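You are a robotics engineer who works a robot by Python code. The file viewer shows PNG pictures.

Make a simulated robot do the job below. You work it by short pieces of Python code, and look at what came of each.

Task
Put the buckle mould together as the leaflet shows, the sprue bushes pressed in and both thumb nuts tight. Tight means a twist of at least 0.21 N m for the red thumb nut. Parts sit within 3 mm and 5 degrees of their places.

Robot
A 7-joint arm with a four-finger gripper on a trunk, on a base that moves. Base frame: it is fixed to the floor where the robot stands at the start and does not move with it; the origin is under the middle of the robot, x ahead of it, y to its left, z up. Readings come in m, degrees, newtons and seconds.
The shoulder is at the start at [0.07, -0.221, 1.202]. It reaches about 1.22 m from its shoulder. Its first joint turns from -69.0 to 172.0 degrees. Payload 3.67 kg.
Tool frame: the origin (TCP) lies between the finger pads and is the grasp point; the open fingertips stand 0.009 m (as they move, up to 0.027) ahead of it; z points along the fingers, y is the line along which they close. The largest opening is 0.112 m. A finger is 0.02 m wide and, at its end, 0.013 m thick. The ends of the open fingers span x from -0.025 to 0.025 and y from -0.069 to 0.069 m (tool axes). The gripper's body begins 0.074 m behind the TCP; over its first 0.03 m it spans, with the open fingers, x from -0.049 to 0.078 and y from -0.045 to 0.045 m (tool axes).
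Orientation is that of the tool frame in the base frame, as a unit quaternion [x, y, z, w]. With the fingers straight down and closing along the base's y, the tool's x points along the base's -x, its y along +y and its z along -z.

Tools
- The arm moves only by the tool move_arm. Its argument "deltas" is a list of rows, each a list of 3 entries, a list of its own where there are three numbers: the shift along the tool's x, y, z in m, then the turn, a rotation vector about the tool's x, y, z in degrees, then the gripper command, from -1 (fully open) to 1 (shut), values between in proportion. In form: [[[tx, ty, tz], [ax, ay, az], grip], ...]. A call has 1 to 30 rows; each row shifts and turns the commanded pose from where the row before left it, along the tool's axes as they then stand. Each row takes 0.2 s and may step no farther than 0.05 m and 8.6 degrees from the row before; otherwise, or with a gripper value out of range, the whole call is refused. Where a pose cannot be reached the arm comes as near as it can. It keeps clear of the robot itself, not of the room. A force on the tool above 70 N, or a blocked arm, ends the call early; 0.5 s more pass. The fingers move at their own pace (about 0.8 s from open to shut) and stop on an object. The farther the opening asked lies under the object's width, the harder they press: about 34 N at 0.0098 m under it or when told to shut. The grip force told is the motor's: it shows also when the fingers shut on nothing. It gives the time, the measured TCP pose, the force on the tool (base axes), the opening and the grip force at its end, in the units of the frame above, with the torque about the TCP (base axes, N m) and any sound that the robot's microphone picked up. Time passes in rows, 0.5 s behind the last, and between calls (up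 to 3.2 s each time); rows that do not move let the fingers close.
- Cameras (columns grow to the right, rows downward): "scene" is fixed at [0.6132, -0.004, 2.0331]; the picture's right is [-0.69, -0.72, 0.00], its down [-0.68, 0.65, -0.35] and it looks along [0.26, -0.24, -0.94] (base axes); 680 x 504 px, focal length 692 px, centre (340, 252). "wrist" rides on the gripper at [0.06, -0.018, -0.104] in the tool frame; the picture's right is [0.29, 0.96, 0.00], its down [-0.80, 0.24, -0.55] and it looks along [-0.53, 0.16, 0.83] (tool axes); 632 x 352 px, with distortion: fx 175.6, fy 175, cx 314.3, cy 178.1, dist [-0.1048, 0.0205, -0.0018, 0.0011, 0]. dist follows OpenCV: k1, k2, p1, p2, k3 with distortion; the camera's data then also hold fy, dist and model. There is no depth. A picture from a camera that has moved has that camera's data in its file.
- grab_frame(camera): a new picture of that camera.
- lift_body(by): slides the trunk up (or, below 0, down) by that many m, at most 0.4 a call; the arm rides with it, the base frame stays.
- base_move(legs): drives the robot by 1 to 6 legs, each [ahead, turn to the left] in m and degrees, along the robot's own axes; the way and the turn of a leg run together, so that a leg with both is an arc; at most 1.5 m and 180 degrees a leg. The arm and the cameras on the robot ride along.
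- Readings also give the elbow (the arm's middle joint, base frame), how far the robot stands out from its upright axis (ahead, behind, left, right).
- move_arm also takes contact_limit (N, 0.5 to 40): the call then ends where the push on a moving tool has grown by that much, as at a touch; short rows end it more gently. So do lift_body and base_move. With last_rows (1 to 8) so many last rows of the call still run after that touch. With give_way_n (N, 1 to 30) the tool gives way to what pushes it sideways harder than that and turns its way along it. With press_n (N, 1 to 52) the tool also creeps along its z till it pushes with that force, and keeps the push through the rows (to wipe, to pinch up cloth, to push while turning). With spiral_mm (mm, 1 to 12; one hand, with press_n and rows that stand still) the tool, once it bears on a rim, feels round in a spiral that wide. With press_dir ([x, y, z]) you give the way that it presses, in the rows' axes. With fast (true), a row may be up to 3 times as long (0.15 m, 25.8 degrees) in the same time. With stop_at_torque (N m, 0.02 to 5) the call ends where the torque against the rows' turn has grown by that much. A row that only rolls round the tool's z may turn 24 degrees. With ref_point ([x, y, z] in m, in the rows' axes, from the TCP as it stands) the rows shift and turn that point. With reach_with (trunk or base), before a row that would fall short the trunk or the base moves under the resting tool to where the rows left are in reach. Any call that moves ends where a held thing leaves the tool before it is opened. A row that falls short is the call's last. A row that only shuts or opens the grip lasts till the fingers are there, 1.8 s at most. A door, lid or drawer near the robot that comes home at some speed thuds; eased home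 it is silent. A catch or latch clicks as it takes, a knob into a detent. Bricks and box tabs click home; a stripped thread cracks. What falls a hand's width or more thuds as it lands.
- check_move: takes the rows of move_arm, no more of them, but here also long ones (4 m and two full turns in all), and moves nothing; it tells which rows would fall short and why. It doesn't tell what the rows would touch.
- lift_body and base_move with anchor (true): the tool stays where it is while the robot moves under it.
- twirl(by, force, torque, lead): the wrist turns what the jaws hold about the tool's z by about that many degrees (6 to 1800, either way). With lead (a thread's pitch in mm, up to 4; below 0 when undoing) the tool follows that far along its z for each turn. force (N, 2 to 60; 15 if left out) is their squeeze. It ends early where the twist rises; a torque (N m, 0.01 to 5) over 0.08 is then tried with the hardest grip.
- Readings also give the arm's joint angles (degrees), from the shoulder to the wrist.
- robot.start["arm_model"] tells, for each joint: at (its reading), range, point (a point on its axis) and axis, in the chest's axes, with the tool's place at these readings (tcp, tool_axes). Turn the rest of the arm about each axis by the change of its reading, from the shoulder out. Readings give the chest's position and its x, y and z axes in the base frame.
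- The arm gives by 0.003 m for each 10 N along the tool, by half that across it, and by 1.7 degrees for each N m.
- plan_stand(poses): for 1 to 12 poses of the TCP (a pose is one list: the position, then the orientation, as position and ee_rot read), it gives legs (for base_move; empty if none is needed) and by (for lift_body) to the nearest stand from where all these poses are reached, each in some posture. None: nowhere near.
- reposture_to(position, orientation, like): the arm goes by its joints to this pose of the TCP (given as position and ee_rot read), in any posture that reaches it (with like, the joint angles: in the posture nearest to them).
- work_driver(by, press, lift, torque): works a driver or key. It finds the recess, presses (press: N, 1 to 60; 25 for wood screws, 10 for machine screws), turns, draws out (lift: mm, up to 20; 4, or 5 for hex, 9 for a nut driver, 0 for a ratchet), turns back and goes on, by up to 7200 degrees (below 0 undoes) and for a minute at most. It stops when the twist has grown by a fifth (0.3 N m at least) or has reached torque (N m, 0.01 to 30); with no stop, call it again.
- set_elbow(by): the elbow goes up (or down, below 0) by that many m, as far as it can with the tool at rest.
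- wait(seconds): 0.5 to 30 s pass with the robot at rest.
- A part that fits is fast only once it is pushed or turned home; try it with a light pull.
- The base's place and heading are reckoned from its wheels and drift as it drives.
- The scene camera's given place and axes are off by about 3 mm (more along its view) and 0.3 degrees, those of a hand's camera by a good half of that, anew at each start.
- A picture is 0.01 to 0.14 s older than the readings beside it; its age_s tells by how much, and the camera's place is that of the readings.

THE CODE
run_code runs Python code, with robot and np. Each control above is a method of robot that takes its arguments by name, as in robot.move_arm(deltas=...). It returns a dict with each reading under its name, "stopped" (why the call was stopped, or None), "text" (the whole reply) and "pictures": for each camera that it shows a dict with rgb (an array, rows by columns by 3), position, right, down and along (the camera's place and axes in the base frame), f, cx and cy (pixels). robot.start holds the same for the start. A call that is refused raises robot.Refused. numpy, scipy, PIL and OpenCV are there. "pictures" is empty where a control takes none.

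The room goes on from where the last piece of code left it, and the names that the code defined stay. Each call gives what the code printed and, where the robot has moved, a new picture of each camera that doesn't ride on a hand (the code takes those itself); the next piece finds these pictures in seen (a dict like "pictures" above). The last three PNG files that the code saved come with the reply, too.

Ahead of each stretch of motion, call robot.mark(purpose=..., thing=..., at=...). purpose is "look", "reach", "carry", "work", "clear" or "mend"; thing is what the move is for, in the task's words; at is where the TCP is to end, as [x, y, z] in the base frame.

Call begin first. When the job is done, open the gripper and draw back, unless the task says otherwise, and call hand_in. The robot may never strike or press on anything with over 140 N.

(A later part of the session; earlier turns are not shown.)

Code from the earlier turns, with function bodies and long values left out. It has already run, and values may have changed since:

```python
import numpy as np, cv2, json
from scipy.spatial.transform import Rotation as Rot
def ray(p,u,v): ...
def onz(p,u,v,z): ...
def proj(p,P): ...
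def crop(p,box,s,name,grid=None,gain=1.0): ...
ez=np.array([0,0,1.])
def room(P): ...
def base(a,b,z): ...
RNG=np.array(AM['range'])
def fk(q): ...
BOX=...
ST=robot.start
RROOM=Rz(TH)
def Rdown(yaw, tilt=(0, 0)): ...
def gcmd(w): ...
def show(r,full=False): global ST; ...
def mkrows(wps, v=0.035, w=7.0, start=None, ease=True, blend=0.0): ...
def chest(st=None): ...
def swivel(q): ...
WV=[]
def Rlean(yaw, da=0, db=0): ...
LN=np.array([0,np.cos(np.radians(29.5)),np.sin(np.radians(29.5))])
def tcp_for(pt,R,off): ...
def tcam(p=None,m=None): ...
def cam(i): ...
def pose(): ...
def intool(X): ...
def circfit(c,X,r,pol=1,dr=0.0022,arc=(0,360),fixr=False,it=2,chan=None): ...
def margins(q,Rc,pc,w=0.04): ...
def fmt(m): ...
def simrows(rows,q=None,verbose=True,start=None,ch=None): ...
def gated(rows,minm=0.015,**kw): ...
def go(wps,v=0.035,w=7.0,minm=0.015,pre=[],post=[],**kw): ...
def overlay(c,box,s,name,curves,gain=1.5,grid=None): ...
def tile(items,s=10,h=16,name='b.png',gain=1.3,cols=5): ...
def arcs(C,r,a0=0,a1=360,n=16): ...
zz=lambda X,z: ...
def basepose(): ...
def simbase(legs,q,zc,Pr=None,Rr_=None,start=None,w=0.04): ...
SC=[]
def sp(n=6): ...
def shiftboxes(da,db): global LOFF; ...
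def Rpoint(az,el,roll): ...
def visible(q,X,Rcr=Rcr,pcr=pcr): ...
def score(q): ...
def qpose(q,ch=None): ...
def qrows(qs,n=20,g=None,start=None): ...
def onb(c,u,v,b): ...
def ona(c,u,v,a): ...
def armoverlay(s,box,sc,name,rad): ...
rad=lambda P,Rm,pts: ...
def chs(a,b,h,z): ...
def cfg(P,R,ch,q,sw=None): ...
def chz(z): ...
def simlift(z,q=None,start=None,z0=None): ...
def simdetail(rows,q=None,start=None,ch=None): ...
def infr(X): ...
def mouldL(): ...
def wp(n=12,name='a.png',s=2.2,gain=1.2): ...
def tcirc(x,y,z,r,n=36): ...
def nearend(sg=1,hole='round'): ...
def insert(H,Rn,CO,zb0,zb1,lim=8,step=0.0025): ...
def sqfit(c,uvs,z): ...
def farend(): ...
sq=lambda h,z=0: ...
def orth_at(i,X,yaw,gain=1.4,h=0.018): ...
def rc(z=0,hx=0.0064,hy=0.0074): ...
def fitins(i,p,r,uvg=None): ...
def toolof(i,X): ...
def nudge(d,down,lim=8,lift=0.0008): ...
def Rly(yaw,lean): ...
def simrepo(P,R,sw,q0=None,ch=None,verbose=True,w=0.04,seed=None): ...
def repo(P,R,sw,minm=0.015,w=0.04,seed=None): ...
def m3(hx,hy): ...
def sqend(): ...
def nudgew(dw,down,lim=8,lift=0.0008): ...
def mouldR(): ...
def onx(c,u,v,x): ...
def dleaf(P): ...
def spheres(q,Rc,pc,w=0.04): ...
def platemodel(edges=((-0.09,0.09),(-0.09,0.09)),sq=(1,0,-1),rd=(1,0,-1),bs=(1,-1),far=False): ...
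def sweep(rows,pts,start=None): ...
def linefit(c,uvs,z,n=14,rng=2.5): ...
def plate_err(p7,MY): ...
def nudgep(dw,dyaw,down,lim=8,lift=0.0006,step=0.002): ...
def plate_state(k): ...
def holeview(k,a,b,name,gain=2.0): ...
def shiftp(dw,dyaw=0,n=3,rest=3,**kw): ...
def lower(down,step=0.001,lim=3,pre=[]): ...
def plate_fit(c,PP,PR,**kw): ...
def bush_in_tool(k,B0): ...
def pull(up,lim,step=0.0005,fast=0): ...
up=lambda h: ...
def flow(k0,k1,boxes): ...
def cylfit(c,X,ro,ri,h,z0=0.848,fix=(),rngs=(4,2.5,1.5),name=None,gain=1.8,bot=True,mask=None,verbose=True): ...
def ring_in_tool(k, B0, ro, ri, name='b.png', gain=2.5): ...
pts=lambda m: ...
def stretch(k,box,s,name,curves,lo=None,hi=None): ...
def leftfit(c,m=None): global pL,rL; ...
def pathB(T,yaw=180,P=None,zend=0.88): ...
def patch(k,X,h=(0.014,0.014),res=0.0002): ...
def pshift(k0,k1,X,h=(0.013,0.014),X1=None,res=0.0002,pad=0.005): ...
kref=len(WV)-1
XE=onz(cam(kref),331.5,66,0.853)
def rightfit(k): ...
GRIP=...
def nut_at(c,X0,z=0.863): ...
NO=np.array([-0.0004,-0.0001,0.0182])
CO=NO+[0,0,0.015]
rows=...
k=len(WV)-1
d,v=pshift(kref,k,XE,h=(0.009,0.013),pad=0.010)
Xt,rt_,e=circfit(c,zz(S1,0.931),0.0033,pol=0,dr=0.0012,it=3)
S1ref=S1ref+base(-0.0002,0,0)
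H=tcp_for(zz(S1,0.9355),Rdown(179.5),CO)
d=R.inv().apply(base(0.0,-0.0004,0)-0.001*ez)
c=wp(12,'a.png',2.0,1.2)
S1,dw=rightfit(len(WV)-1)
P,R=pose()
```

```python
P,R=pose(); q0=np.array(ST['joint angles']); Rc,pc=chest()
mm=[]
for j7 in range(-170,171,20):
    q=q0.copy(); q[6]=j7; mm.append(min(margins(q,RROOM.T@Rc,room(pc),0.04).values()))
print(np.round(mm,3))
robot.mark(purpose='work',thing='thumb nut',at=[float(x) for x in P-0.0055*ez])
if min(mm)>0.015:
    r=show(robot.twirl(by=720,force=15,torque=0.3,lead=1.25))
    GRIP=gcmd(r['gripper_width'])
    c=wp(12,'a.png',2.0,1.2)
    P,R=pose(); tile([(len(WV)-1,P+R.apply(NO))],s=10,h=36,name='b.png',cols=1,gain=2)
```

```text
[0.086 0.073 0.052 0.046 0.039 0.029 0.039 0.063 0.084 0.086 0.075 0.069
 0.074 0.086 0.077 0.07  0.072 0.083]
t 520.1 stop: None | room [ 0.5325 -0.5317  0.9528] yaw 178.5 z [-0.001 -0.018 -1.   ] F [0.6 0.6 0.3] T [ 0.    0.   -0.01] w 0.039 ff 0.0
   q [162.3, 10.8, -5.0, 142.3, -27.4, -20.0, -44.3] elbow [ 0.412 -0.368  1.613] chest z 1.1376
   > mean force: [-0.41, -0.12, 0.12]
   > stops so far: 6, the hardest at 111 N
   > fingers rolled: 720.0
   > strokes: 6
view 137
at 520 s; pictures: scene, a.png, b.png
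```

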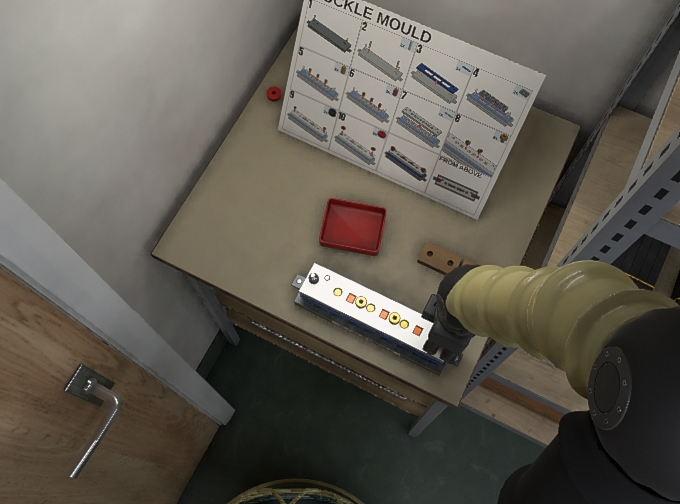

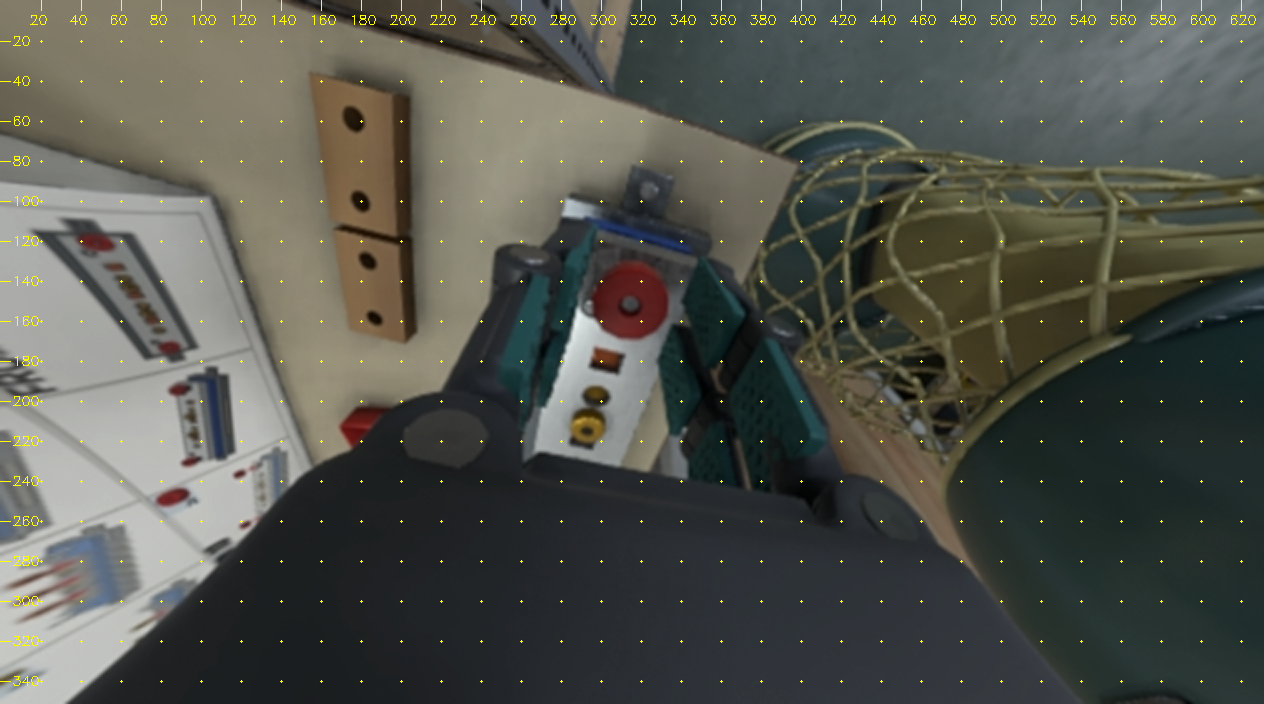

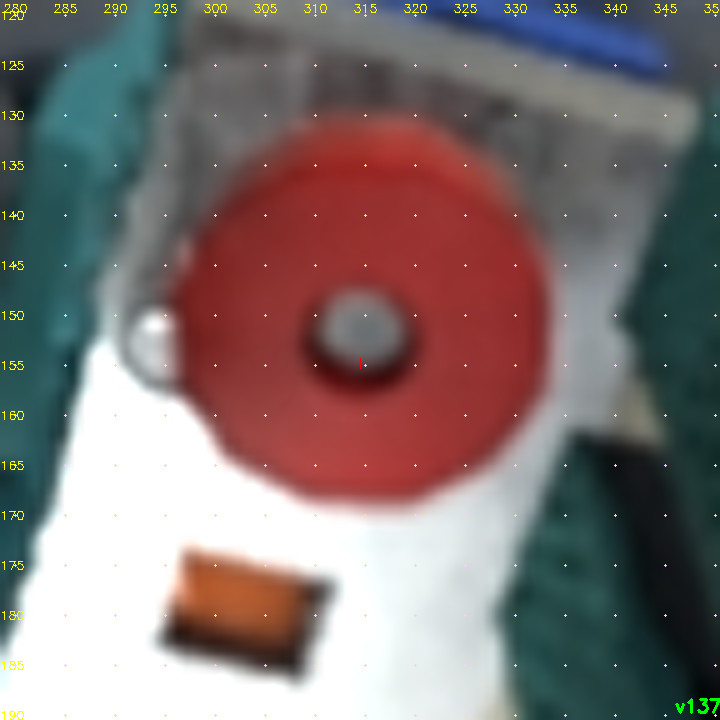

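```python
def nut_height(k,S,z0):
    ck=cam(k); Xt,rr,e=circfit(ck,zz(S,0.931),0.0033,pol=-1,dr=0.001,it=3,chan=(0,0.5,0.5),fixr=True)
    out=[]
    X,ro,e=circfit(ck,zz(Xt,z0),0.0146,pol=-1,dr=0.002,it=3,chan=(1,-0.5,-0.5),arc=(-100,100)); Xb,ri,e=circfit(ck,zz(Xt,z0),0.0044,pol=1,dr=0.001,it=3,chan=(1,-0.5,-0.5),fixr=True)
    C=np.array(ck['position']); hv=zz(Xt-C,0); s=np.dot(hv,hv)/np.dot(zz(Xb-C,0),hv); z=C[2]+s*(z0-C[2])
    print('view',k,'stud',room(Xt).round(4),'bore',room(Xb).round(4),'-> nut top %.4f'%z,'| rim',room(X).round(4),'%.4f'%ro); return z
nut_height(137,S1,0.934); 
flow(136,137,{'rear rim':(303,162,326,174),'sq':(290,170,316,190),'ear':(310,80,340,108)})
c=cam(137); print(proj(c,np.array([zz(S1,0.936),zz(S1,0.933)])))
```

```text
view 137 stud [ 0.5322 -0.5323  0.931 ] bore [ 0.5321 -0.5328  0.934 ] -> nut top 0.9336 | rim [ 0.5316 -0.5322  0.934 ] 0.0144
rear rim [-0.2  -1.61] 0.921
sq [0.59 0.25] 0.814
ear [ 0.34 -0.6 ] 0.89
[[315.0879 154.2796]
 [315.1447 152.5605]]
at 520 s; pictures: none, as the robot has not moved
```

```python
print(intool(base(0.5321,-0.5324,0.9336)))
r=show(robot.twirl(by=1440,force=15,torque=0.3,lead=1.25),full=False)
GRIP=gcmd(r['gripper_width'])
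c=wp(12,'a.png',2.0,1.2)
P,R=pose(); tile([(len(WV)-1,P+R.apply(NO))],s=10,h=36,name='b.png',cols=1,gain=2)
```

```text
[ 0.0007 -0.0006  0.0194]
t 573.5 stop: the twist at the wrist rose to the torque asked for | room [ 0.5324 -0.5321  0.9507] yaw 132.6 z [-0.009 -0.018 -1.   ] F [-0.5  0.7  0.3] T [ 0.02  0.03 -0.02] w 0.039 ff 0.1
   q [161.3, 5.0, -7.4, 142.3, -10.1, -17.8, -15.1] elbow [ 0.455 -0.357  1.614] chest z 1.1376
   > mean force: [0.03, 0.28, 0.1]
   > stops so far: 6, the hardest at 111 N
   > fingers rolled: 806.0
   > strokes: 7
   > stopped: the twist at the wrist rose to the torque asked for
view 138
at 574 s; pictures: scene, a.png, b.png
```

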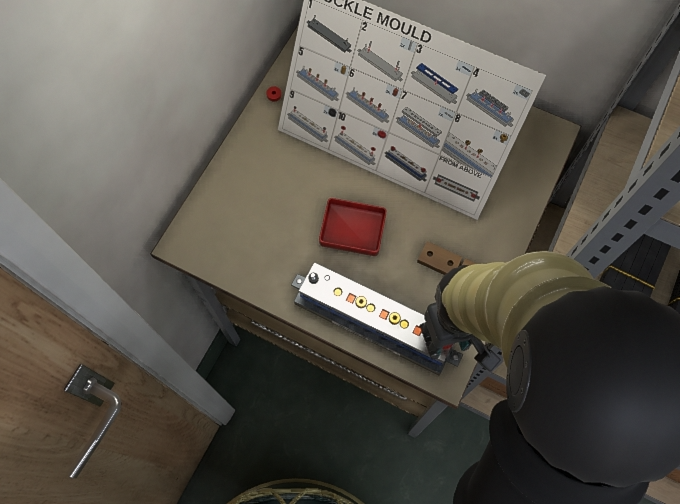

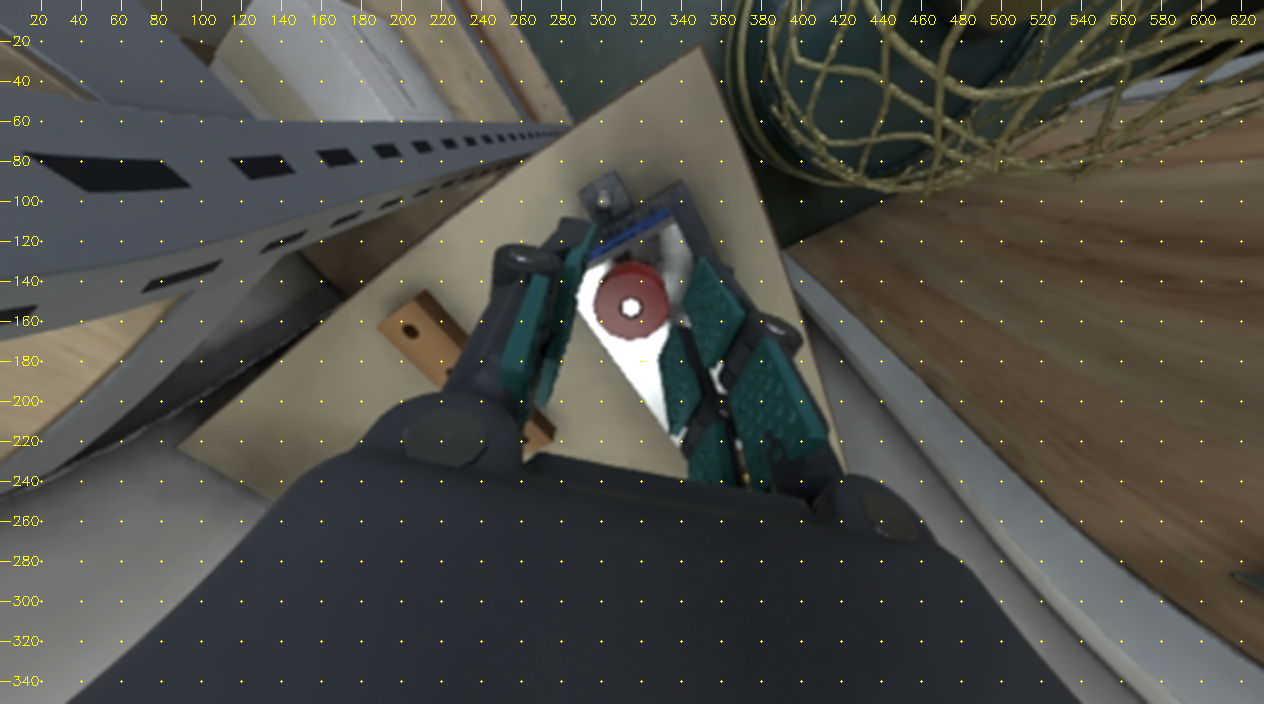

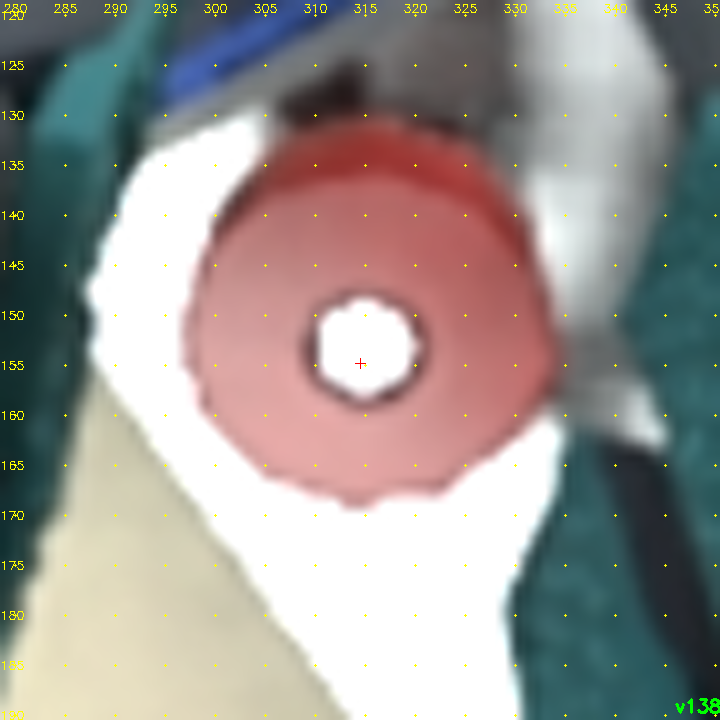

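```python
c76=cam(76); c54=cam(54); s=SC[-1]
print('v76 nut',room(onz(c76,216,38.5,0.863)).round(4),'leaf corner',room(onz(c76,321,41.5,0.848)).round(4),'table edge',room(onz(c76,200,69,0.848)).round(4),room(onz(c76,423,214.5,0.848)).round(4))
for (u,v) in [(185,1),(240,18.5)]:
    d=ray(c76,u,v); C=np.array(c76['position']); Pq=base(0,-0.789,0.848); n=RROOM@LN; t=np.dot(Pq-C,n)/np.dot(d,n); print('  leaf edge',room(C+t*d).round(4))
print('v54 nut',room(onz(c54,74,32,0.863)).round(4),'foot corners',room(onz(c54,258.5,143,0.850)).round(4),room(onz(c54,5,73.5,0.850)).round(4),'table corner',room(onz(c54,391,73.5,0.848)).round(4))
print('v133 foot corner',room(onz(cam(133),308,214,0.850)).round(4))
print('scene nut',room(onz(s,273.3,92.3,0.863)).round(4),'corner',room(onz(s,277.6,129.5,0.848)).round(4))
# wall corner line in view 54 (vertical line): direction from the camera
for (u,v) in [(440,55),(500,30),(570,3)]:
    d=room(ray(c54,u,v)); C=room(c54['position']); t=(-1.086-C[1])/d[1]; print('wall corner',(C+t*d).round(4))
q77=np.array(WV[77]['st']['joint angles']); st=WV[77]['st']; Rc77=np.array(st['chest axes']).T; print('margins in view 77',fmt(margins(q77,RROOM.T@Rc77,room(np.array(st['chest position'])),0.025)))
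```

```text
v76 nut [ 1.0266 -0.8588  0.863 ] leaf corner [ 0.9847 -0.7923  0.848 ] table edge [ 1.0685 -0.8711  0.848 ] [ 1.0719 -0.4739  0.848 ]
  leaf edge [ 0.9835 -0.8419  0.9416]
  leaf edge [ 0.984  -0.8307  0.9217]
v54 nut [ 1.0226 -0.8546  0.863 ] foot corners [ 0.9766 -0.9808  0.85  ] [ 0.9793 -0.7901  0.85  ] table corner [ 1.0592 -1.0701  0.848 ]
v133 foot corner [ 0.9836 -0.9845  0.85  ]
scene nut [ 1.0438 -0.8499  0.863 ] corner [ 1.0013 -0.7867  0.848 ]
wall corner [ 1.0731 -1.086   0.8764]
wall corner [ 1.0758 -1.086   0.9126]
wall corner [ 1.0746 -1.086   0.9316]
margins in view 77 wallL 12 leaf 7
at 574 s; pictures: none, as the robot has not moved
```

```python
ct=tcam(WV[137])
def onxt(u,v,x):
    d=ray(ct,u,v); C=np.array(ct['position']); return C+d*(x-C[0])/d[0]
for x in (0.026,0.030,0.034):
    print(x,'bossL',onxt(222,218,x).round(4),'bossR',onxt(445,258,x).round(4),'outerL',onxt(182,218,x).round(4),'outerR',onxt(470,275,x).round(4),'kL',onxt(261,128,x).round(4),'kR',onxt(391,165,x).round(4),'kLout',onxt(247,133,x).round(4),'kRout',onxt(400,172,x).round(4))
for uv in [(160,228),(100,280),(20,350),(480,283),(540,350)]:
    print(uv,[onxt(*uv,x).round(3).tolist() for x in (0.02,0.03,0.04)])
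# scene views in which the hand is seen most from the side
best=[]
for i,s in enumerate(SC):
    st=s['st']; P_=np.array(st['position']); R_=Rot.from_quat(st['ee_rot']); v=P_-np.array(s['position']); v/=np.linalg.norm(v); vt=R_.inv().apply(v); uv=proj(s,P_[None])[0]
    print(i,vt.round(2),uv.round(),st['gripper_width'])
```

```text
0.026 bossL [ 0.026  -0.0278 -0.0776] bossR [ 0.026   0.0284 -0.0776] outerL [ 0.026  -0.0348 -0.0798] outerR [ 0.026   0.0339 -0.0819] kL [ 0.026  -0.0332 -0.0247] kR [ 0.026   0.0326 -0.0251] kLout [ 0.026  -0.0366 -0.0339] kRout [ 0.026   0.0355 -0.0305]
0.03 bossL [ 0.03   -0.0264 -0.0808] bossR [ 0.03    0.0224 -0.0808] outerL [ 0.03   -0.0325 -0.0827] outerR [ 0.03    0.0272 -0.0845] kL [ 0.03   -0.0311 -0.0349] kR [ 0.03    0.026  -0.0352] kLout [ 0.03   -0.034  -0.0429] kRout [ 0.03    0.0285 -0.0399]
0.034 bossL [ 0.034 -0.025 -0.084] bossR [ 0.034   0.0164 -0.084 ] outerL [ 0.034  -0.0301 -0.0856] outerR [ 0.034   0.0204 -0.0872] kL [ 0.034 -0.029 -0.045] kR [ 0.034   0.0195 -0.0453] kLout [ 0.034  -0.0315 -0.0518] kRout [ 0.034   0.0216 -0.0493]
(160, 228) [[0.02, -0.041, -0.079], [0.03, -0.034, -0.085], [0.04, -0.028, -0.092]]
(100, 280) [[0.02, -0.043, -0.091], [0.03, -0.036, -0.094], [0.04, -0.029, -0.097]]
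(20, 350) [[0.02, -0.042, -0.097], [0.03, -0.035, -0.098], [0.04, -0.029, -0.1]]
(480, 283) [[0.02, 0.046, -0.08], [0.03, 0.029, -0.086], [0.04, 0.011, -0.092]]
(540, 350) [[0.02, 0.048, -0.094], [0.03, 0.03, -0.096], [0.04, 0.012, -0.098]]
0 [-0.15 -0.5   0.85] [418. 128.] 0.0438
1 [-0.15 -0.5   0.85] [414. 129.] 0.0438
2 [-0.15 -0.5   0.85] [414. 130.] 0.0438
3 [-0.14 -0.56  0.81] [441.  84.] 0.0438
4 [-0.13 -0.56  0.82] [441.  85.] 0.0438
5 [-0.16 -0.57  0.81] [332.  61.] 0.0438
6 [-0.17 -0.51  0.84] [347. 110.] 0.0438
7 [0.56 0.29 0.77] [312.  15.] 0.0438
8 [-0.01  0.29  0.96] [387. 300.] 0.0319
9 [-0.08 -0.29  0.96] [388. 299.] 0.0561
10 [-0.07 -0.28  0.96] [388. 303.] 0.0561
11 [-0.08 -0.28  0.96] [387. 305.] 0.0561
12 [ 0.04 -0.28  0.96] [454. 337.] 0.0133
at 574 s; pictures: none, as the robot has not moved
```

```python
BOX['wallL']=(1.083,2,-2,2,0,3)
NF=base(1.0266,-0.8588,0.863)
def nutgrip(N,lean,xo=-0.016,clear=0.003,da=0.002):
    Rn=Rlean(90,0,-lean); low=Rn.apply([-0.025,0,0.029]); cpt=Rn.apply([xo,0,0.024])
    T=N+base(da,0,0)-cpt; T[2]=0.848+clear-low[2]; return T,Rn
def handpts(w):
    G=[]
    for z in np.arange(-0.16,-0.085,0.005):
        for t in np.radians(np.arange(0,360,15)):
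            G.append([np.sign(np.cos(t))*0.019+0.01*np.cos(t),np.sign(np.sin(t))*0.035+0.01*np.sin(t),z])
            if z<-0.095: G.append([0.045*np.cos(t),0.045*np.sin(t),z])
    for x in np.linspace(-0.026,0.026,7):
        for s in (-1,1):
            G+=[[x,s*0.041,-0.080],[x,s*0.036,-0.072]]+[[x,s*(w/2+0.018),z] for z in np.arange(-0.06,-0.01,0.005)]+[[x,s*(w/2+0.014),z] for z in np.arange(-0.01,0.03,0.005)]
    G+=[[-0.049,y,z] for y in (-0.02,0,0.02) for z in (-0.08,-0.104)]
    return np.array(G)
def handgap(T,Rn,w):
    Q=(T+Rn.apply(handpts(w)))@RROOM; return 'leaf %.1f wall %.1f'%(dleaf(Q).min()*1e3,(1.083-Q[:,0].max())*1e3)
q0=np.array(ST['joint angles'])
for lean in (0,10,15,20):
    T,Rn=nutgrip(NF,lean); print(lean,room(T).round(4),'nut in tool',Rn.inv().apply(NF-T).round(4),handgap(T,Rn,0.038))
    for sw in (0,8):
        q,e,M=cfg(T,Rn,chest(),np.array([130,-8,10,80,0,-40,40.]),sw); print('    ',sw,q.round(),round(e,4),fmt(M))
T,Rn=nutgrip(NF,15); P,R=pose()
A_=T+base(-0.004,0.075,0.04)
wps=[(zz(P,0.985),None,gcmd(0.038)),(base(0.76,-0.62,1.0),Rlean(110,0,-7),None),(A_+base(-0.04,0.03,0.02),Rn,None),(A_,None,None)]
rows=mkrows(wps,v=[0.02,0.042,0.042,0.03]); simdetail(rows); print(robot.check_move(deltas=rows)['text'][:300]); print(robot.start['arm_model']['joints'][1] if 'joints' in robot.start['arm_model'] else RNG)
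```

```text
0 [ 1.0286 -0.8428  0.88  ] nut in tool [-0.016 -0.002  0.017] leaf 0.0 wall 9.4
     0 [114. -14.   6.  54.   0. -60.  42.] 0.0 wallL 9 leaf -1
     8 [114. -10.  13.  54.  -9. -60.  46.] 0.0 wallL 9 leaf -1
10 [ 1.0286 -0.8389  0.8752] nut in tool [-0.0175 -0.002   0.0155] leaf 2.7 wall 9.4
     0 [118. -15.   8.  62.  -9. -48.  49.] 0.0 wallL 9 leaf -1
     8 [117. -11.  15.  62. -20. -49.  55.] 0.0 wallL 9 leaf -1
15 [ 1.0286 -0.8371  0.8725] nut in tool [-0.0185 -0.002   0.0148] leaf 6.6 wall 9.4
     0 [119. -16.   9.  66. -16. -42.  55.] 0.0 wallL 9 leaf -1
     8 [119. -12.  15.  66. -27. -44.  61.] 0.0 wallL 9 leaf -1
20 [ 1.0286 -0.8356  0.8697] nut in tool [-0.0196 -0.002   0.0142] leaf 6.6 wall 9.4
     0 [120. -16.   9.  69. -23. -38.  62.] 0.0001 wallL 9 leaf 2
     8 [119. -12.  16.  69. -35. -40.  69.] 0.0 wallL 9 leaf 2
[ 0.532 -0.532  0.962] [163.   5.  -7. 142. -10. -20. -15.] sw 3 wr [ 0.53 -0.53  1.18] el [ 0.45 -0.34  1.62] 
[ 0.532 -0.532  0.981] [165.   5.  -7. 142. -10. -23. -15.] sw 3 wr [ 0.53 -0.53  1.2 ] el [ 0.44 -0.32  1.63] 
[ 0.562 -0.543  0.987] [164.   3.  -4. 139.  -7. -23. -12.] sw 2 wr [ 0.56 -0.54  1.21] el [ 0.47 -0.32  1.63] 
[ 0.6   -0.558  0.989] [163.   0.  -1. 136.  -3. -24.  -8.] sw 0 wr [ 0.6  -0.55  1.21] el [ 0.5  -0.32  1.62] 
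[ 0.638 -0.573  0.992] [161.  -2.   1. 133.   0. -25.  -4.] sw -2 wr [ 0.64 -0.56  1.21] el [ 0.53 -0.32  1.62] 
[ 0.676 -0.587  0.994] [160.  -5.   3. 129.   3. -26.   0.] sw -4 wr [ 0.68 -0.57  1.22] el [ 0.56 -0.32  1.61] 
[ 0.714 -0.602  0.997] [158.  -8.   5. 125.   6. -28.   4.] sw -6 wr [ 0.71 -0.58  1.22] el [ 0.59 -0.32  1.6 ] 
[ 0.752 -0.617  0.999] [157. -12.   6. 121.   9. -29.   8.] sw -8 wr [ 0.75 -0.59  1.22] el [ 0.62 -0.32  1.59] 
[ 0.788 -0.634  0.992] [154. -14.   6. 117.  11. -30.  12.] sw -10 wr [ 0.79 -0.6   1.21] el [ 0.65 -0.32  1.57] 
[ 0.823 -0.651  0.981] [151. -17.   6. 112.  13. -30.  15.] sw -12 wr [ 0.82 -0.62  1.2 ] el [ 0.68 -0.32  1.55] 
[ 0.858 -0.669  0.971] [148. -20.   5. 108.  15. -31.  19.] sw -14 wr [ 0.86 -0.63  1.19] el [ 0.71 -0.33  1.53] 
[ 0.893 -0.686  0.96 ] [145. -23.   4. 102.  16. -32.  23.] sw -16 wr [ 0.89 -0.64  1.18] el [ 0.73 -0.33  1.51] 
[ 0.928 -0.704  0.949] [142. -23.   5.  97.  10. -32.  33.] sw -15 wr [ 0.93 -0.65  1.17] el [ 0.74 -0.35  1.49] 
[ 0.964 -0.722  0.939] [138. -23.   6.  91.   5. -34.  42.] sw -13 wr [ 0.96 -0.67  1.15] el [ 0.75 -0.37  1.47] 
[ 0.993 -0.739  0.928] [135. -23.   6.  86.   0. -35.  48.] sw -11 wr [ 0.99 -0.68  1.14] el [ 0.76 -0.39  1.45] wallL 45 leaf 49
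[ 1.015 -0.755  0.917] [131. -23.   6.  81.  -1. -37.  50.] sw -10 wr [ 1.01 -0.7   1.13] el [ 0.77 -0.4   1.42] wallL 23 leaf 30
[ 1.025 -0.762  0.913] [130. -23.   5.  78.  -2. -38.  50.] sw -10 wr [ 1.02 -0.7   1.13] el [ 0.77 -0.41  1.41] wallL 13 leaf 24
every row is in reach
[[ -66.  170.]
 [ -23.  147.]
 [-147.  147.]
 [   2.  144.]
 [-164.  164.]
 [-115.  115.]
 [-172.  172.]]
at 574 s; pictures: scene
```

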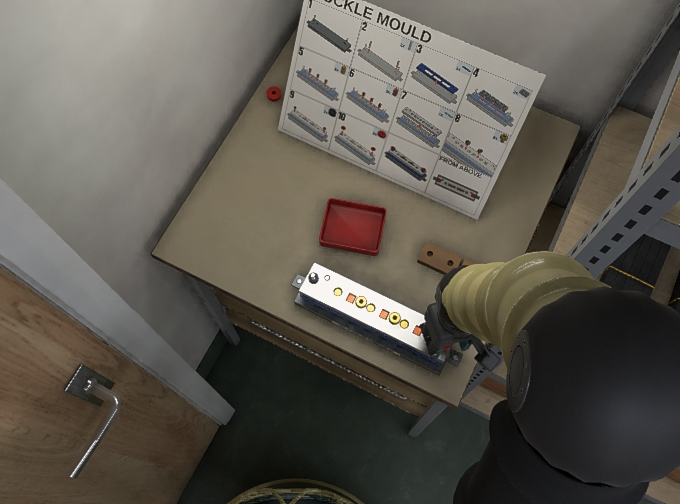

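```python
LEAN=22
T,Rn=nutgrip(NF,LEAN,xo=-0.018); print(room(T).round(4),Rn.inv().apply(NF-T).round(4),handgap(T,Rn,0.038))
P,R=pose()
A0=T+base(-0.035,0.10,0.075); A1=T+base(-0.003,0.055,0.040)
robot.mark(purpose='clear',thing='thumb nut',at=[float(x) for x in zz(P,0.985)])
q1,m,e=simrows(mkrows([(zz(P,0.985),None,None)],v=0.02))
qf,m,e=simrepo(A0,Rn,0,q0=q1)
rows=mkrows([(A1,None,None),(T+base(0,0.0,0.018),None,None),(T,None,None)],v=0.015,start=(A0,Rn)); simdetail(rows,q=qf,start=(A0,Rn))
if m>0.02:
    r=go([(zz(P,0.985),None,gcmd(0.038))],v=0.02)
    c=wp(12,'b.png',2.0,1.2)
    robot.mark(purpose='reach',thing='thumb nut',at=[float(x) for x in T])
    r=repo(A0,Rn,0,minm=0.02)
    c=wp(12,'a.png',2.0,1.2)
```

```text
[ 1.0286 -0.8331  0.8685] [-0.0217 -0.002   0.0147] leaf 6.6 wall 9.4
sim 2 rows q [166.   5.  -7. 142. -10. -23. -15.] sw 3 err 0.000 dq 3 |  | elbow [ 0.44 -0.32  1.63]
repo q [136. -16.  16.  89. -31. -33.  74.] sw -0 err 0.000 | wallL 44
[[0.559, -0.574, 0.988, 4.414], [0.629, -0.647, 0.99, 10.18], [0.719, -0.7, 0.985, 14.838], [0.823, -0.732, 0.973, 18.395], [0.936, -0.739, 0.954, 20.987]]
[ 0.997 -0.739  0.939] [135. -16.  16.  88. -31. -33.  74.] sw 0 wr [ 1.   -0.66  1.14] el [ 0.72 -0.42  1.46] wallL 41 leaf 55
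[ 1.004 -0.748  0.932] [133. -17.  15.  86. -31. -34.  73.] sw 0 wr [ 1.   -0.67  1.14] el [ 0.73 -0.43  1.45] wallL 34 leaf 42
[ 1.011 -0.758  0.924] [132. -17.  15.  84. -31. -35.  73.] sw 1 wr [ 1.01 -0.68  1.13] el [ 0.73 -0.44  1.44] wallL 27 leaf 30
[ 1.018 -0.768  0.916] [130. -17.  15.  82. -31. -35.  72.] sw 1 wr [ 1.02 -0.69  1.12] el [ 0.74 -0.44  1.43] wallL 20 leaf 19
[ 1.025 -0.778  0.909] [128. -17.  15.  79. -31. -36.  72.] sw 2 wr [ 1.03 -0.69  1.11] el [ 0.74 -0.45  1.42] wallL 13 leaf 12
[ 1.026 -0.791  0.903] [127. -16.  14.  77. -32. -36.  71.] sw 2 wr [ 1.03 -0.71  1.11] el [ 0.74 -0.46  1.41] wallL 12 leaf 8
[ 1.027 -0.804  0.898] [125. -15.  14.  75. -32. -37.  70.] sw 3 wr [ 1.03 -0.72  1.1 ] el [ 0.74 -0.47  1.4 ] wallL 11 leaf 10
[ 1.028 -0.817  0.893] [124. -15.  14.  73. -32. -38.  70.] sw 3 wr [ 1.03 -0.73  1.1 ] el [ 0.74 -0.48  1.39] wallL 10 leaf 3
[ 1.028 -0.831  0.888] [122. -14.  13.  71. -32. -38.  69.] sw 4 wr [ 1.03 -0.75  1.09] el [ 0.74 -0.49  1.37] wallL 10 leaf 3
[ 1.029 -0.833  0.875] [121. -15.  13.  71. -32. -38.  69.] sw 4 wr [ 1.03 -0.75  1.08] el [ 0.74 -0.49  1.37] wallL 9 leaf 3
[ 1.029 -0.833  0.869] [121. -15.  13.  71. -32. -37.  69.] sw 4 wr [ 1.03 -0.75  1.07] el [ 0.74 -0.49  1.36] wallL 9 leaf 3
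sim 2 rows q [166.   5.  -7. 142. -10. -23. -15.] sw 3 err 0.000 dq 3 |  | elbow [ 0.44 -0.32  1.63]
t 574.4 stop: None | room [ 0.5319 -0.531   0.9876] yaw 132.6 z [-0.009 -0.018 -1.   ] F [ 0.6 -0.  -0.2] T [ 0.04 -0.01  0.01] w 0.039 ff 0.0
   q [166.2, 5.0, -7.2, 141.8, -9.8, -23.2, -15.3] elbow [ 0.442 -0.315  1.634] chest z 1.1376
   > joints allow a turn about the tool's z of: [110.0, -220.0]
   > stops so far: 6, the hardest at 111 N
view 139
repo q [136. -16.  16.  89. -31. -33.  74.] sw -0 err 0.000 | wallL 44
[[0.56, -0.573, 0.99, 4.426], [0.63, -0.645, 0.992, 10.186], [0.72, -0.699, 0.986, 14.843], [0.824, -0.731, 0.973, 18.4], [0.936, -0.738, 0.954, 20.99]]
Traceback (most recent call last):
  File "code281", line 13, in <module>
    r=repo(A0,Rn,0,minm=0.02)
  File "code174", line 15, in repo
    r=show(robot.reposture_to(position=[float(x) for x in P],orientation=[float(x) for x in R.as_quat()],like=[float(x) for x in qf]))
           ~~~~~~~~~~~~~~~~~~^^^^^^^^^^^^^^^^^^^^^^^^^^^^^^^^^^^^^^^^^^^^^^^^^^^^^^^^^^^^^^^^^^^^^^^^^^^^^^^^^^^^^^^^^^^^^^^^^^^^^^^^
Refused: it found no way there; nothing moved
at 574 s; pictures: scene, b.png
```

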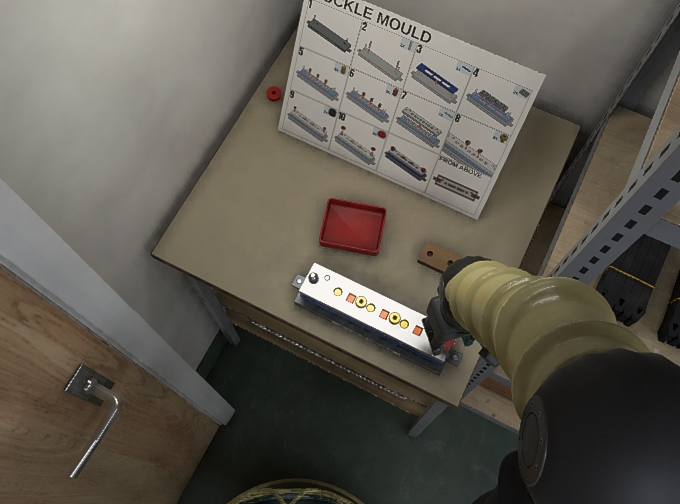

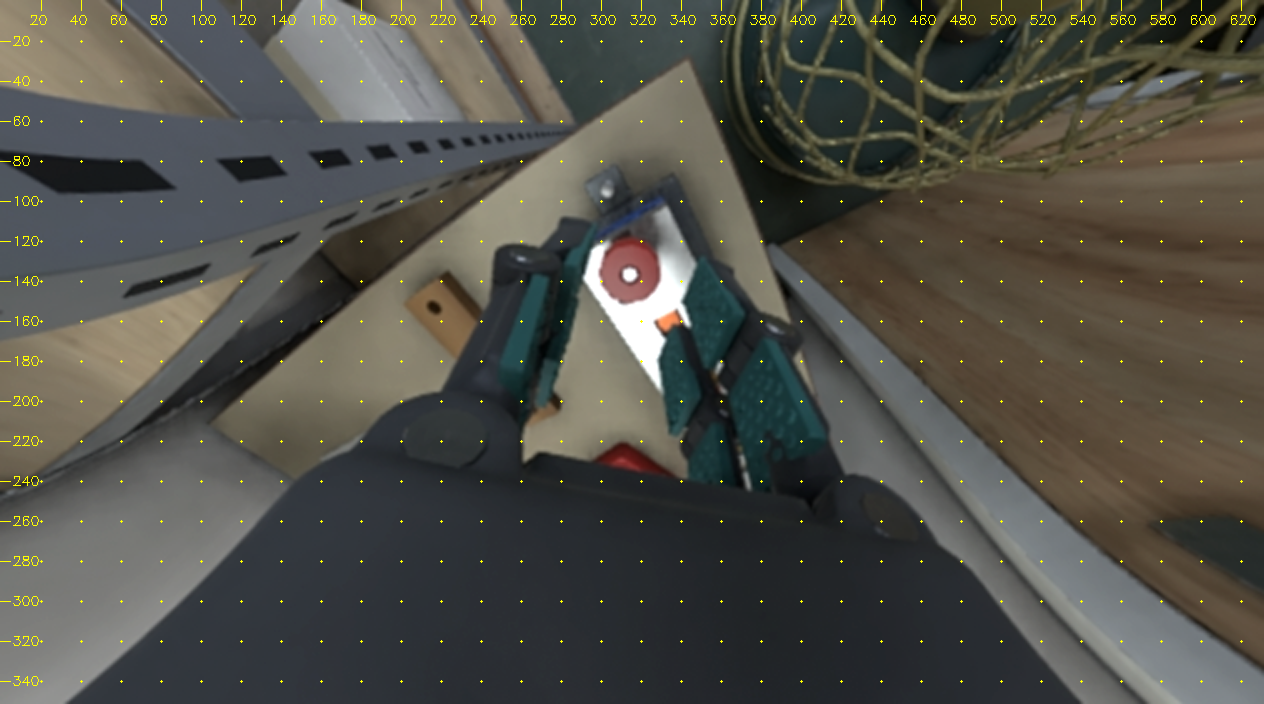

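```python
P,R=pose()
wps=[(base(0.76,-0.65,1.0),Rlean(112,0,-10),None),(A0,Rn,None)]
rows=mkrows(wps,v=0.042); q=simdetail(rows); print(robot.check_move(deltas=rows)['text'][:400])
rows2=mkrows([(A1,None,None),(T,None,None)],v=0.015,start=(A0,Rn)); simdetail(rows2,q=q,start=(A0,Rn))
print(robot.check_move(deltas=rows+rows2)['text'][:400])
```

```text
[ 0.552 -0.541  0.988] [165.   4.  -5. 140.  -8. -23. -13.] sw 2 wr [ 0.55 -0.53  1.21] el [ 0.46 -0.32  1.63] 
[ 0.587 -0.559  0.99 ] [163.   1.  -3. 137.  -5. -24. -10.] sw 1 wr [ 0.59 -0.55  1.21] el [ 0.48 -0.32  1.63] 
[ 0.621 -0.577  0.992] [162.  -1.  -0. 134.  -2. -24.  -6.] sw -1 wr [ 0.62 -0.56  1.21] el [ 0.51 -0.33  1.62] 
[ 0.656 -0.595  0.994] [160.  -4.   2. 130.   1. -25.  -3.] sw -3 wr [ 0.66 -0.57  1.21] el [ 0.54 -0.33  1.61] 
[ 0.691 -0.614  0.996] [158.  -7.   3. 126.   3. -25.   1.] sw -5 wr [ 0.69 -0.59  1.22] el [ 0.57 -0.33  1.6 ] 
[ 0.726 -0.632  0.998] [157. -10.   4. 122.   6. -26.   4.] sw -7 wr [ 0.73 -0.6   1.22] el [ 0.6  -0.33  1.59] 
[ 0.761 -0.65   1.   ] [155. -12.   4. 118.   8. -28.   8.] sw -10 wr [ 0.76 -0.61  1.22] el [ 0.63 -0.32  1.58] 
[ 0.797 -0.663  0.991] [153. -16.   4. 114.  10. -27.  12.] sw -12 wr [ 0.8  -0.62  1.21] el [ 0.66 -0.32  1.56] 
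[ 0.833 -0.676  0.982] [150. -19.   4. 111.  12. -27.  16.] sw -14 wr [ 0.83 -0.62  1.2 ] el [ 0.69 -0.32  1.55] 
[ 0.869 -0.689  0.974] [148. -23.   4. 106.  14. -27.  20.] sw -17 wr [ 0.87 -0.63  1.19] el [ 0.72 -0.32  1.52] 
[ 0.905 -0.702  0.965] [145. -23.   5. 102.   8. -27.  31.] sw -16 wr [ 0.9  -0.64  1.18] el [ 0.73 -0.33  1.51] 
[ 0.941 -0.714  0.956] [142. -23.   7.  97.  -1. -28.  44.] sw -14 wr [ 0.94 -0.64  1.17] el [ 0.74 -0.35  1.49] 
[ 0.977 -0.727  0.947] [139. -23.   8.  92.  -9. -29.  56.] sw -11 wr [ 0.98 -0.65  1.15] el [ 0.75 -0.36  1.47] 
[ 0.994 -0.733  0.944] [137. -23.   9.  89. -13. -30.  61.] sw -10 wr [ 0.99 -0.65  1.15] el [ 0.76 -0.37  1.46] wallL 44
every row is in reach
[ 0.998 -0.739  0.939] [136. -23.   9.  88. -13. -31.  61.] sw -10 wr [ 1.   -0.66  1.14] el [ 0.76 -0.38  1.46] wallL 40 leaf 54
[ 1.005 -0.749  0.931] [135. -23.   8.  86. -14. -31.  61.] sw -10 wr [ 1.   -0.67  1.14] el [ 0.76 -0.39  1.45] wallL 33 leaf 42
[ 1.012 -0.759  0.923] [133. -23.   8.  84. -14. -32.  61.] sw -9 wr [ 1.01 -0.68  1.13] el [ 0.77 -0.4   1.43] wallL 26 leaf 29
[ 1.019 -0.769  0.915] [131. -23.   7.  81. -14. -33.  61.] sw -9 wr [ 1.02 -0.69  1.12] el [ 0.77 -0.4   1.42] wallL 19 leaf 18
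[ 1.026 -0.78   0.907] [129. -23.   6.  79. -14. -33.  61.] sw -9 wr [ 1.03 -0.7   1.11] el [ 0.78 -0.41  1.41] wallL 12 leaf 11
[ 1.026 -0.792  0.899] [127. -22.   6.  77. -14. -33.  60.] sw -9 wr [ 1.03 -0.71  1.1 ] el [ 0.78 -0.42  1.4 ] wallL 12 leaf 8
[ 1.027 -0.804  0.89 ] [126. -22.   5.  76. -15. -34.  60.] sw -8 wr [ 1.03 -0.72  1.1 ] el [ 0.78 -0.43  1.39] wallL 11 leaf 9
[ 1.028 -0.816  0.881] [124. -21.   5.  74. -15. -34.  59.] sw -8 wr [ 1.03 -0.73  1.09] el [ 0.78 -0.44  1.38] wallL 10 leaf 2
[ 1.028 -0.828  0.872] [122. -21.   4.  72. -15. -34.  59.] sw -8 wr [ 1.03 -0.74  1.08] el [ 0.78 -0.45  1.37] wallL 10 leaf 3
[ 1.029 -0.833  0.869] [121. -21.   4.  71. -15. -35.  59.] sw -7 wr [ 1.03 -0.75  1.07] el [ 0.78 -0.46  1.36] wallL 9 leaf 3
every row is in reach
at 574 s; pictures: scene
```

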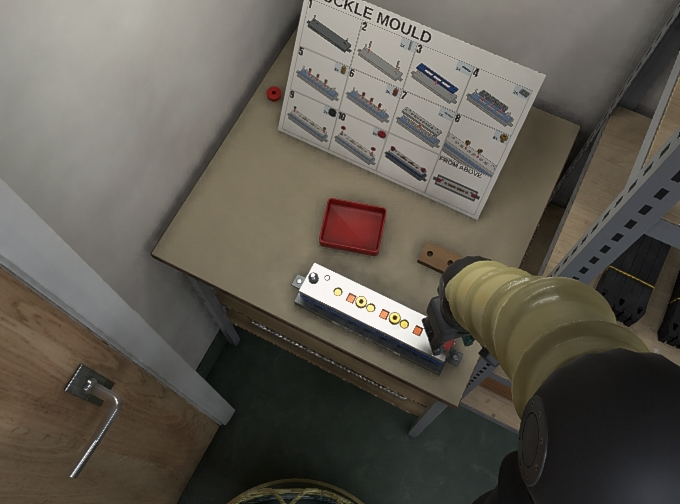

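```python
r=gated(rows,minm=0.02)
c=wp(12,'a.png',2.4,1.3)
X=nut_at(c,NF)
```

```text
sim 14 rows q [137. -23.   9.  89. -13. -30.  61.] sw -10 err 0.001 dq 13 | wallL 44 | elbow [ 0.76 -0.37  1.46]
t 580.8 stop: None | room [ 0.9945 -0.7334  0.9436] yaw 90.3 z [ 0.    -0.377 -0.926] F [ 1.2  0.1 -0.5] T [0.05 0.02 0.01] w 0.039 ff 0.0
   q [130.2, -3.7, 30.4, 89.3, -58.9, -44.0, 91.0] elbow [ 0.647 -0.505  1.449] chest z 1.1378
   > joints allow a turn about the tool's z of: [90.0, -270.0]
   > stops so far: 6, the hardest at 111 N
view 140
nut [ 1.0262 -0.8596  0.863 ] r 0.0031 in tool [-0.0869  0.032   0.1224]
at 581 s; pictures: scene, a.png
```

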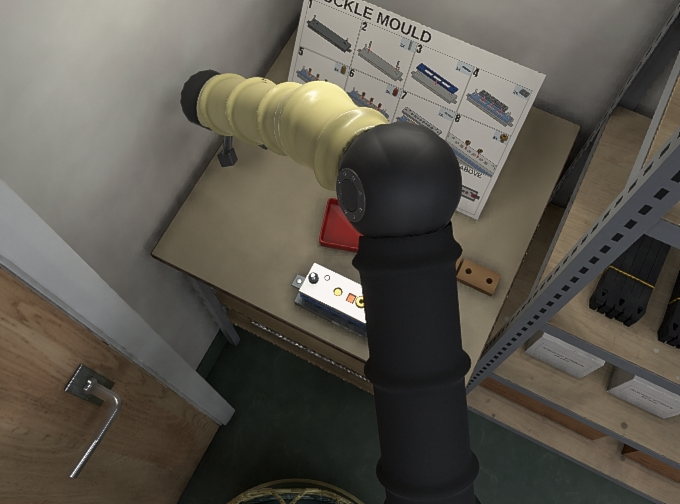

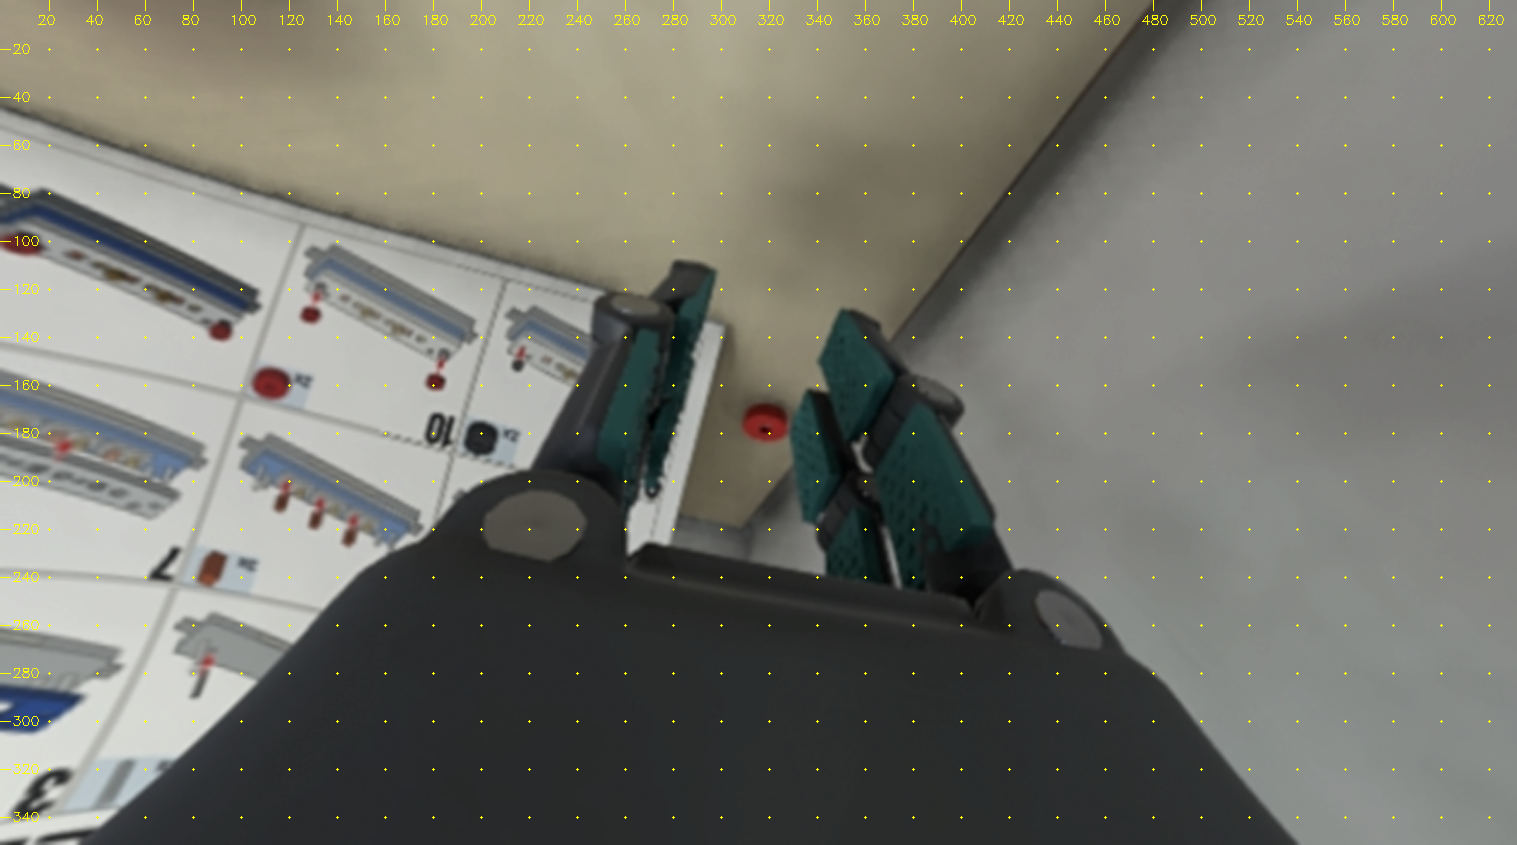

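```python
k=len(WV)-1; NF=X.copy()
print('leaf corner',room(onz(c,301.7,135,0.848)).round(4))
for (u,v) in [(291.5,175),(279.5,222)]:
    d=ray(c,u,v); C=np.array(c['position']); Pq=base(0,-0.789,0.848); n=RROOM@LN; t=np.dot(Pq-C,n)/np.dot(d,n); print('  leaf edge',room(C+t*d).round(4))
print('table edge',[room(onz(c,u,v,0.848)).round(4).tolist() for u,v in [(480,0.5),(420,73),(373,136),(310.5,218)]])
s=sp(); q=np.array(ST['joint angles']); Rc,pc=chest(); Pq,Rq,pts_,axs=fk(q); Wc=Rc@pts_[5]+pc; print('wrist',room(Wc),'swivel',swivel(q))
v=Wc-np.array(s['position']); v/=np.linalg.norm(v); e1=np.cross(v,ez); e1/=np.linalg.norm(e1); e2=np.cross(v,e1)
ring=lambda r_:np.array([Wc+r_*(np.cos(t)*e1+np.sin(t)*e2) for t in np.linspace(0,6.28,40)])
P,R=pose()
overlay(s,(150,40,330,200),6,'a.png',[(s,ring(0.042),(255,0,0)),(s,ring(0.052),(0,255,0)),(s,P+R.apply(handpts(0.039))[::2],(0,255,255))],gain=1.6)
crop(c,(270,195,340,245),16,'b.png',grid=10,gain=2)
```

```text
leaf corner [ 0.9836 -0.7967  0.848 ]
  leaf edge [ 0.9834 -0.8171  0.8976]
  leaf edge [ 0.983  -0.8454  0.9477]
table edge [[1.0705, -0.633, 0.848], [1.0665, -0.6852, 0.848], [1.0659, -0.7655, 0.848], [1.0642, -1.0588, 0.848]]
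wrist [ 0.9948 -0.6493  1.1492] swivel 20.53280927596298
at 581 s; pictures: a.png, b.png
```

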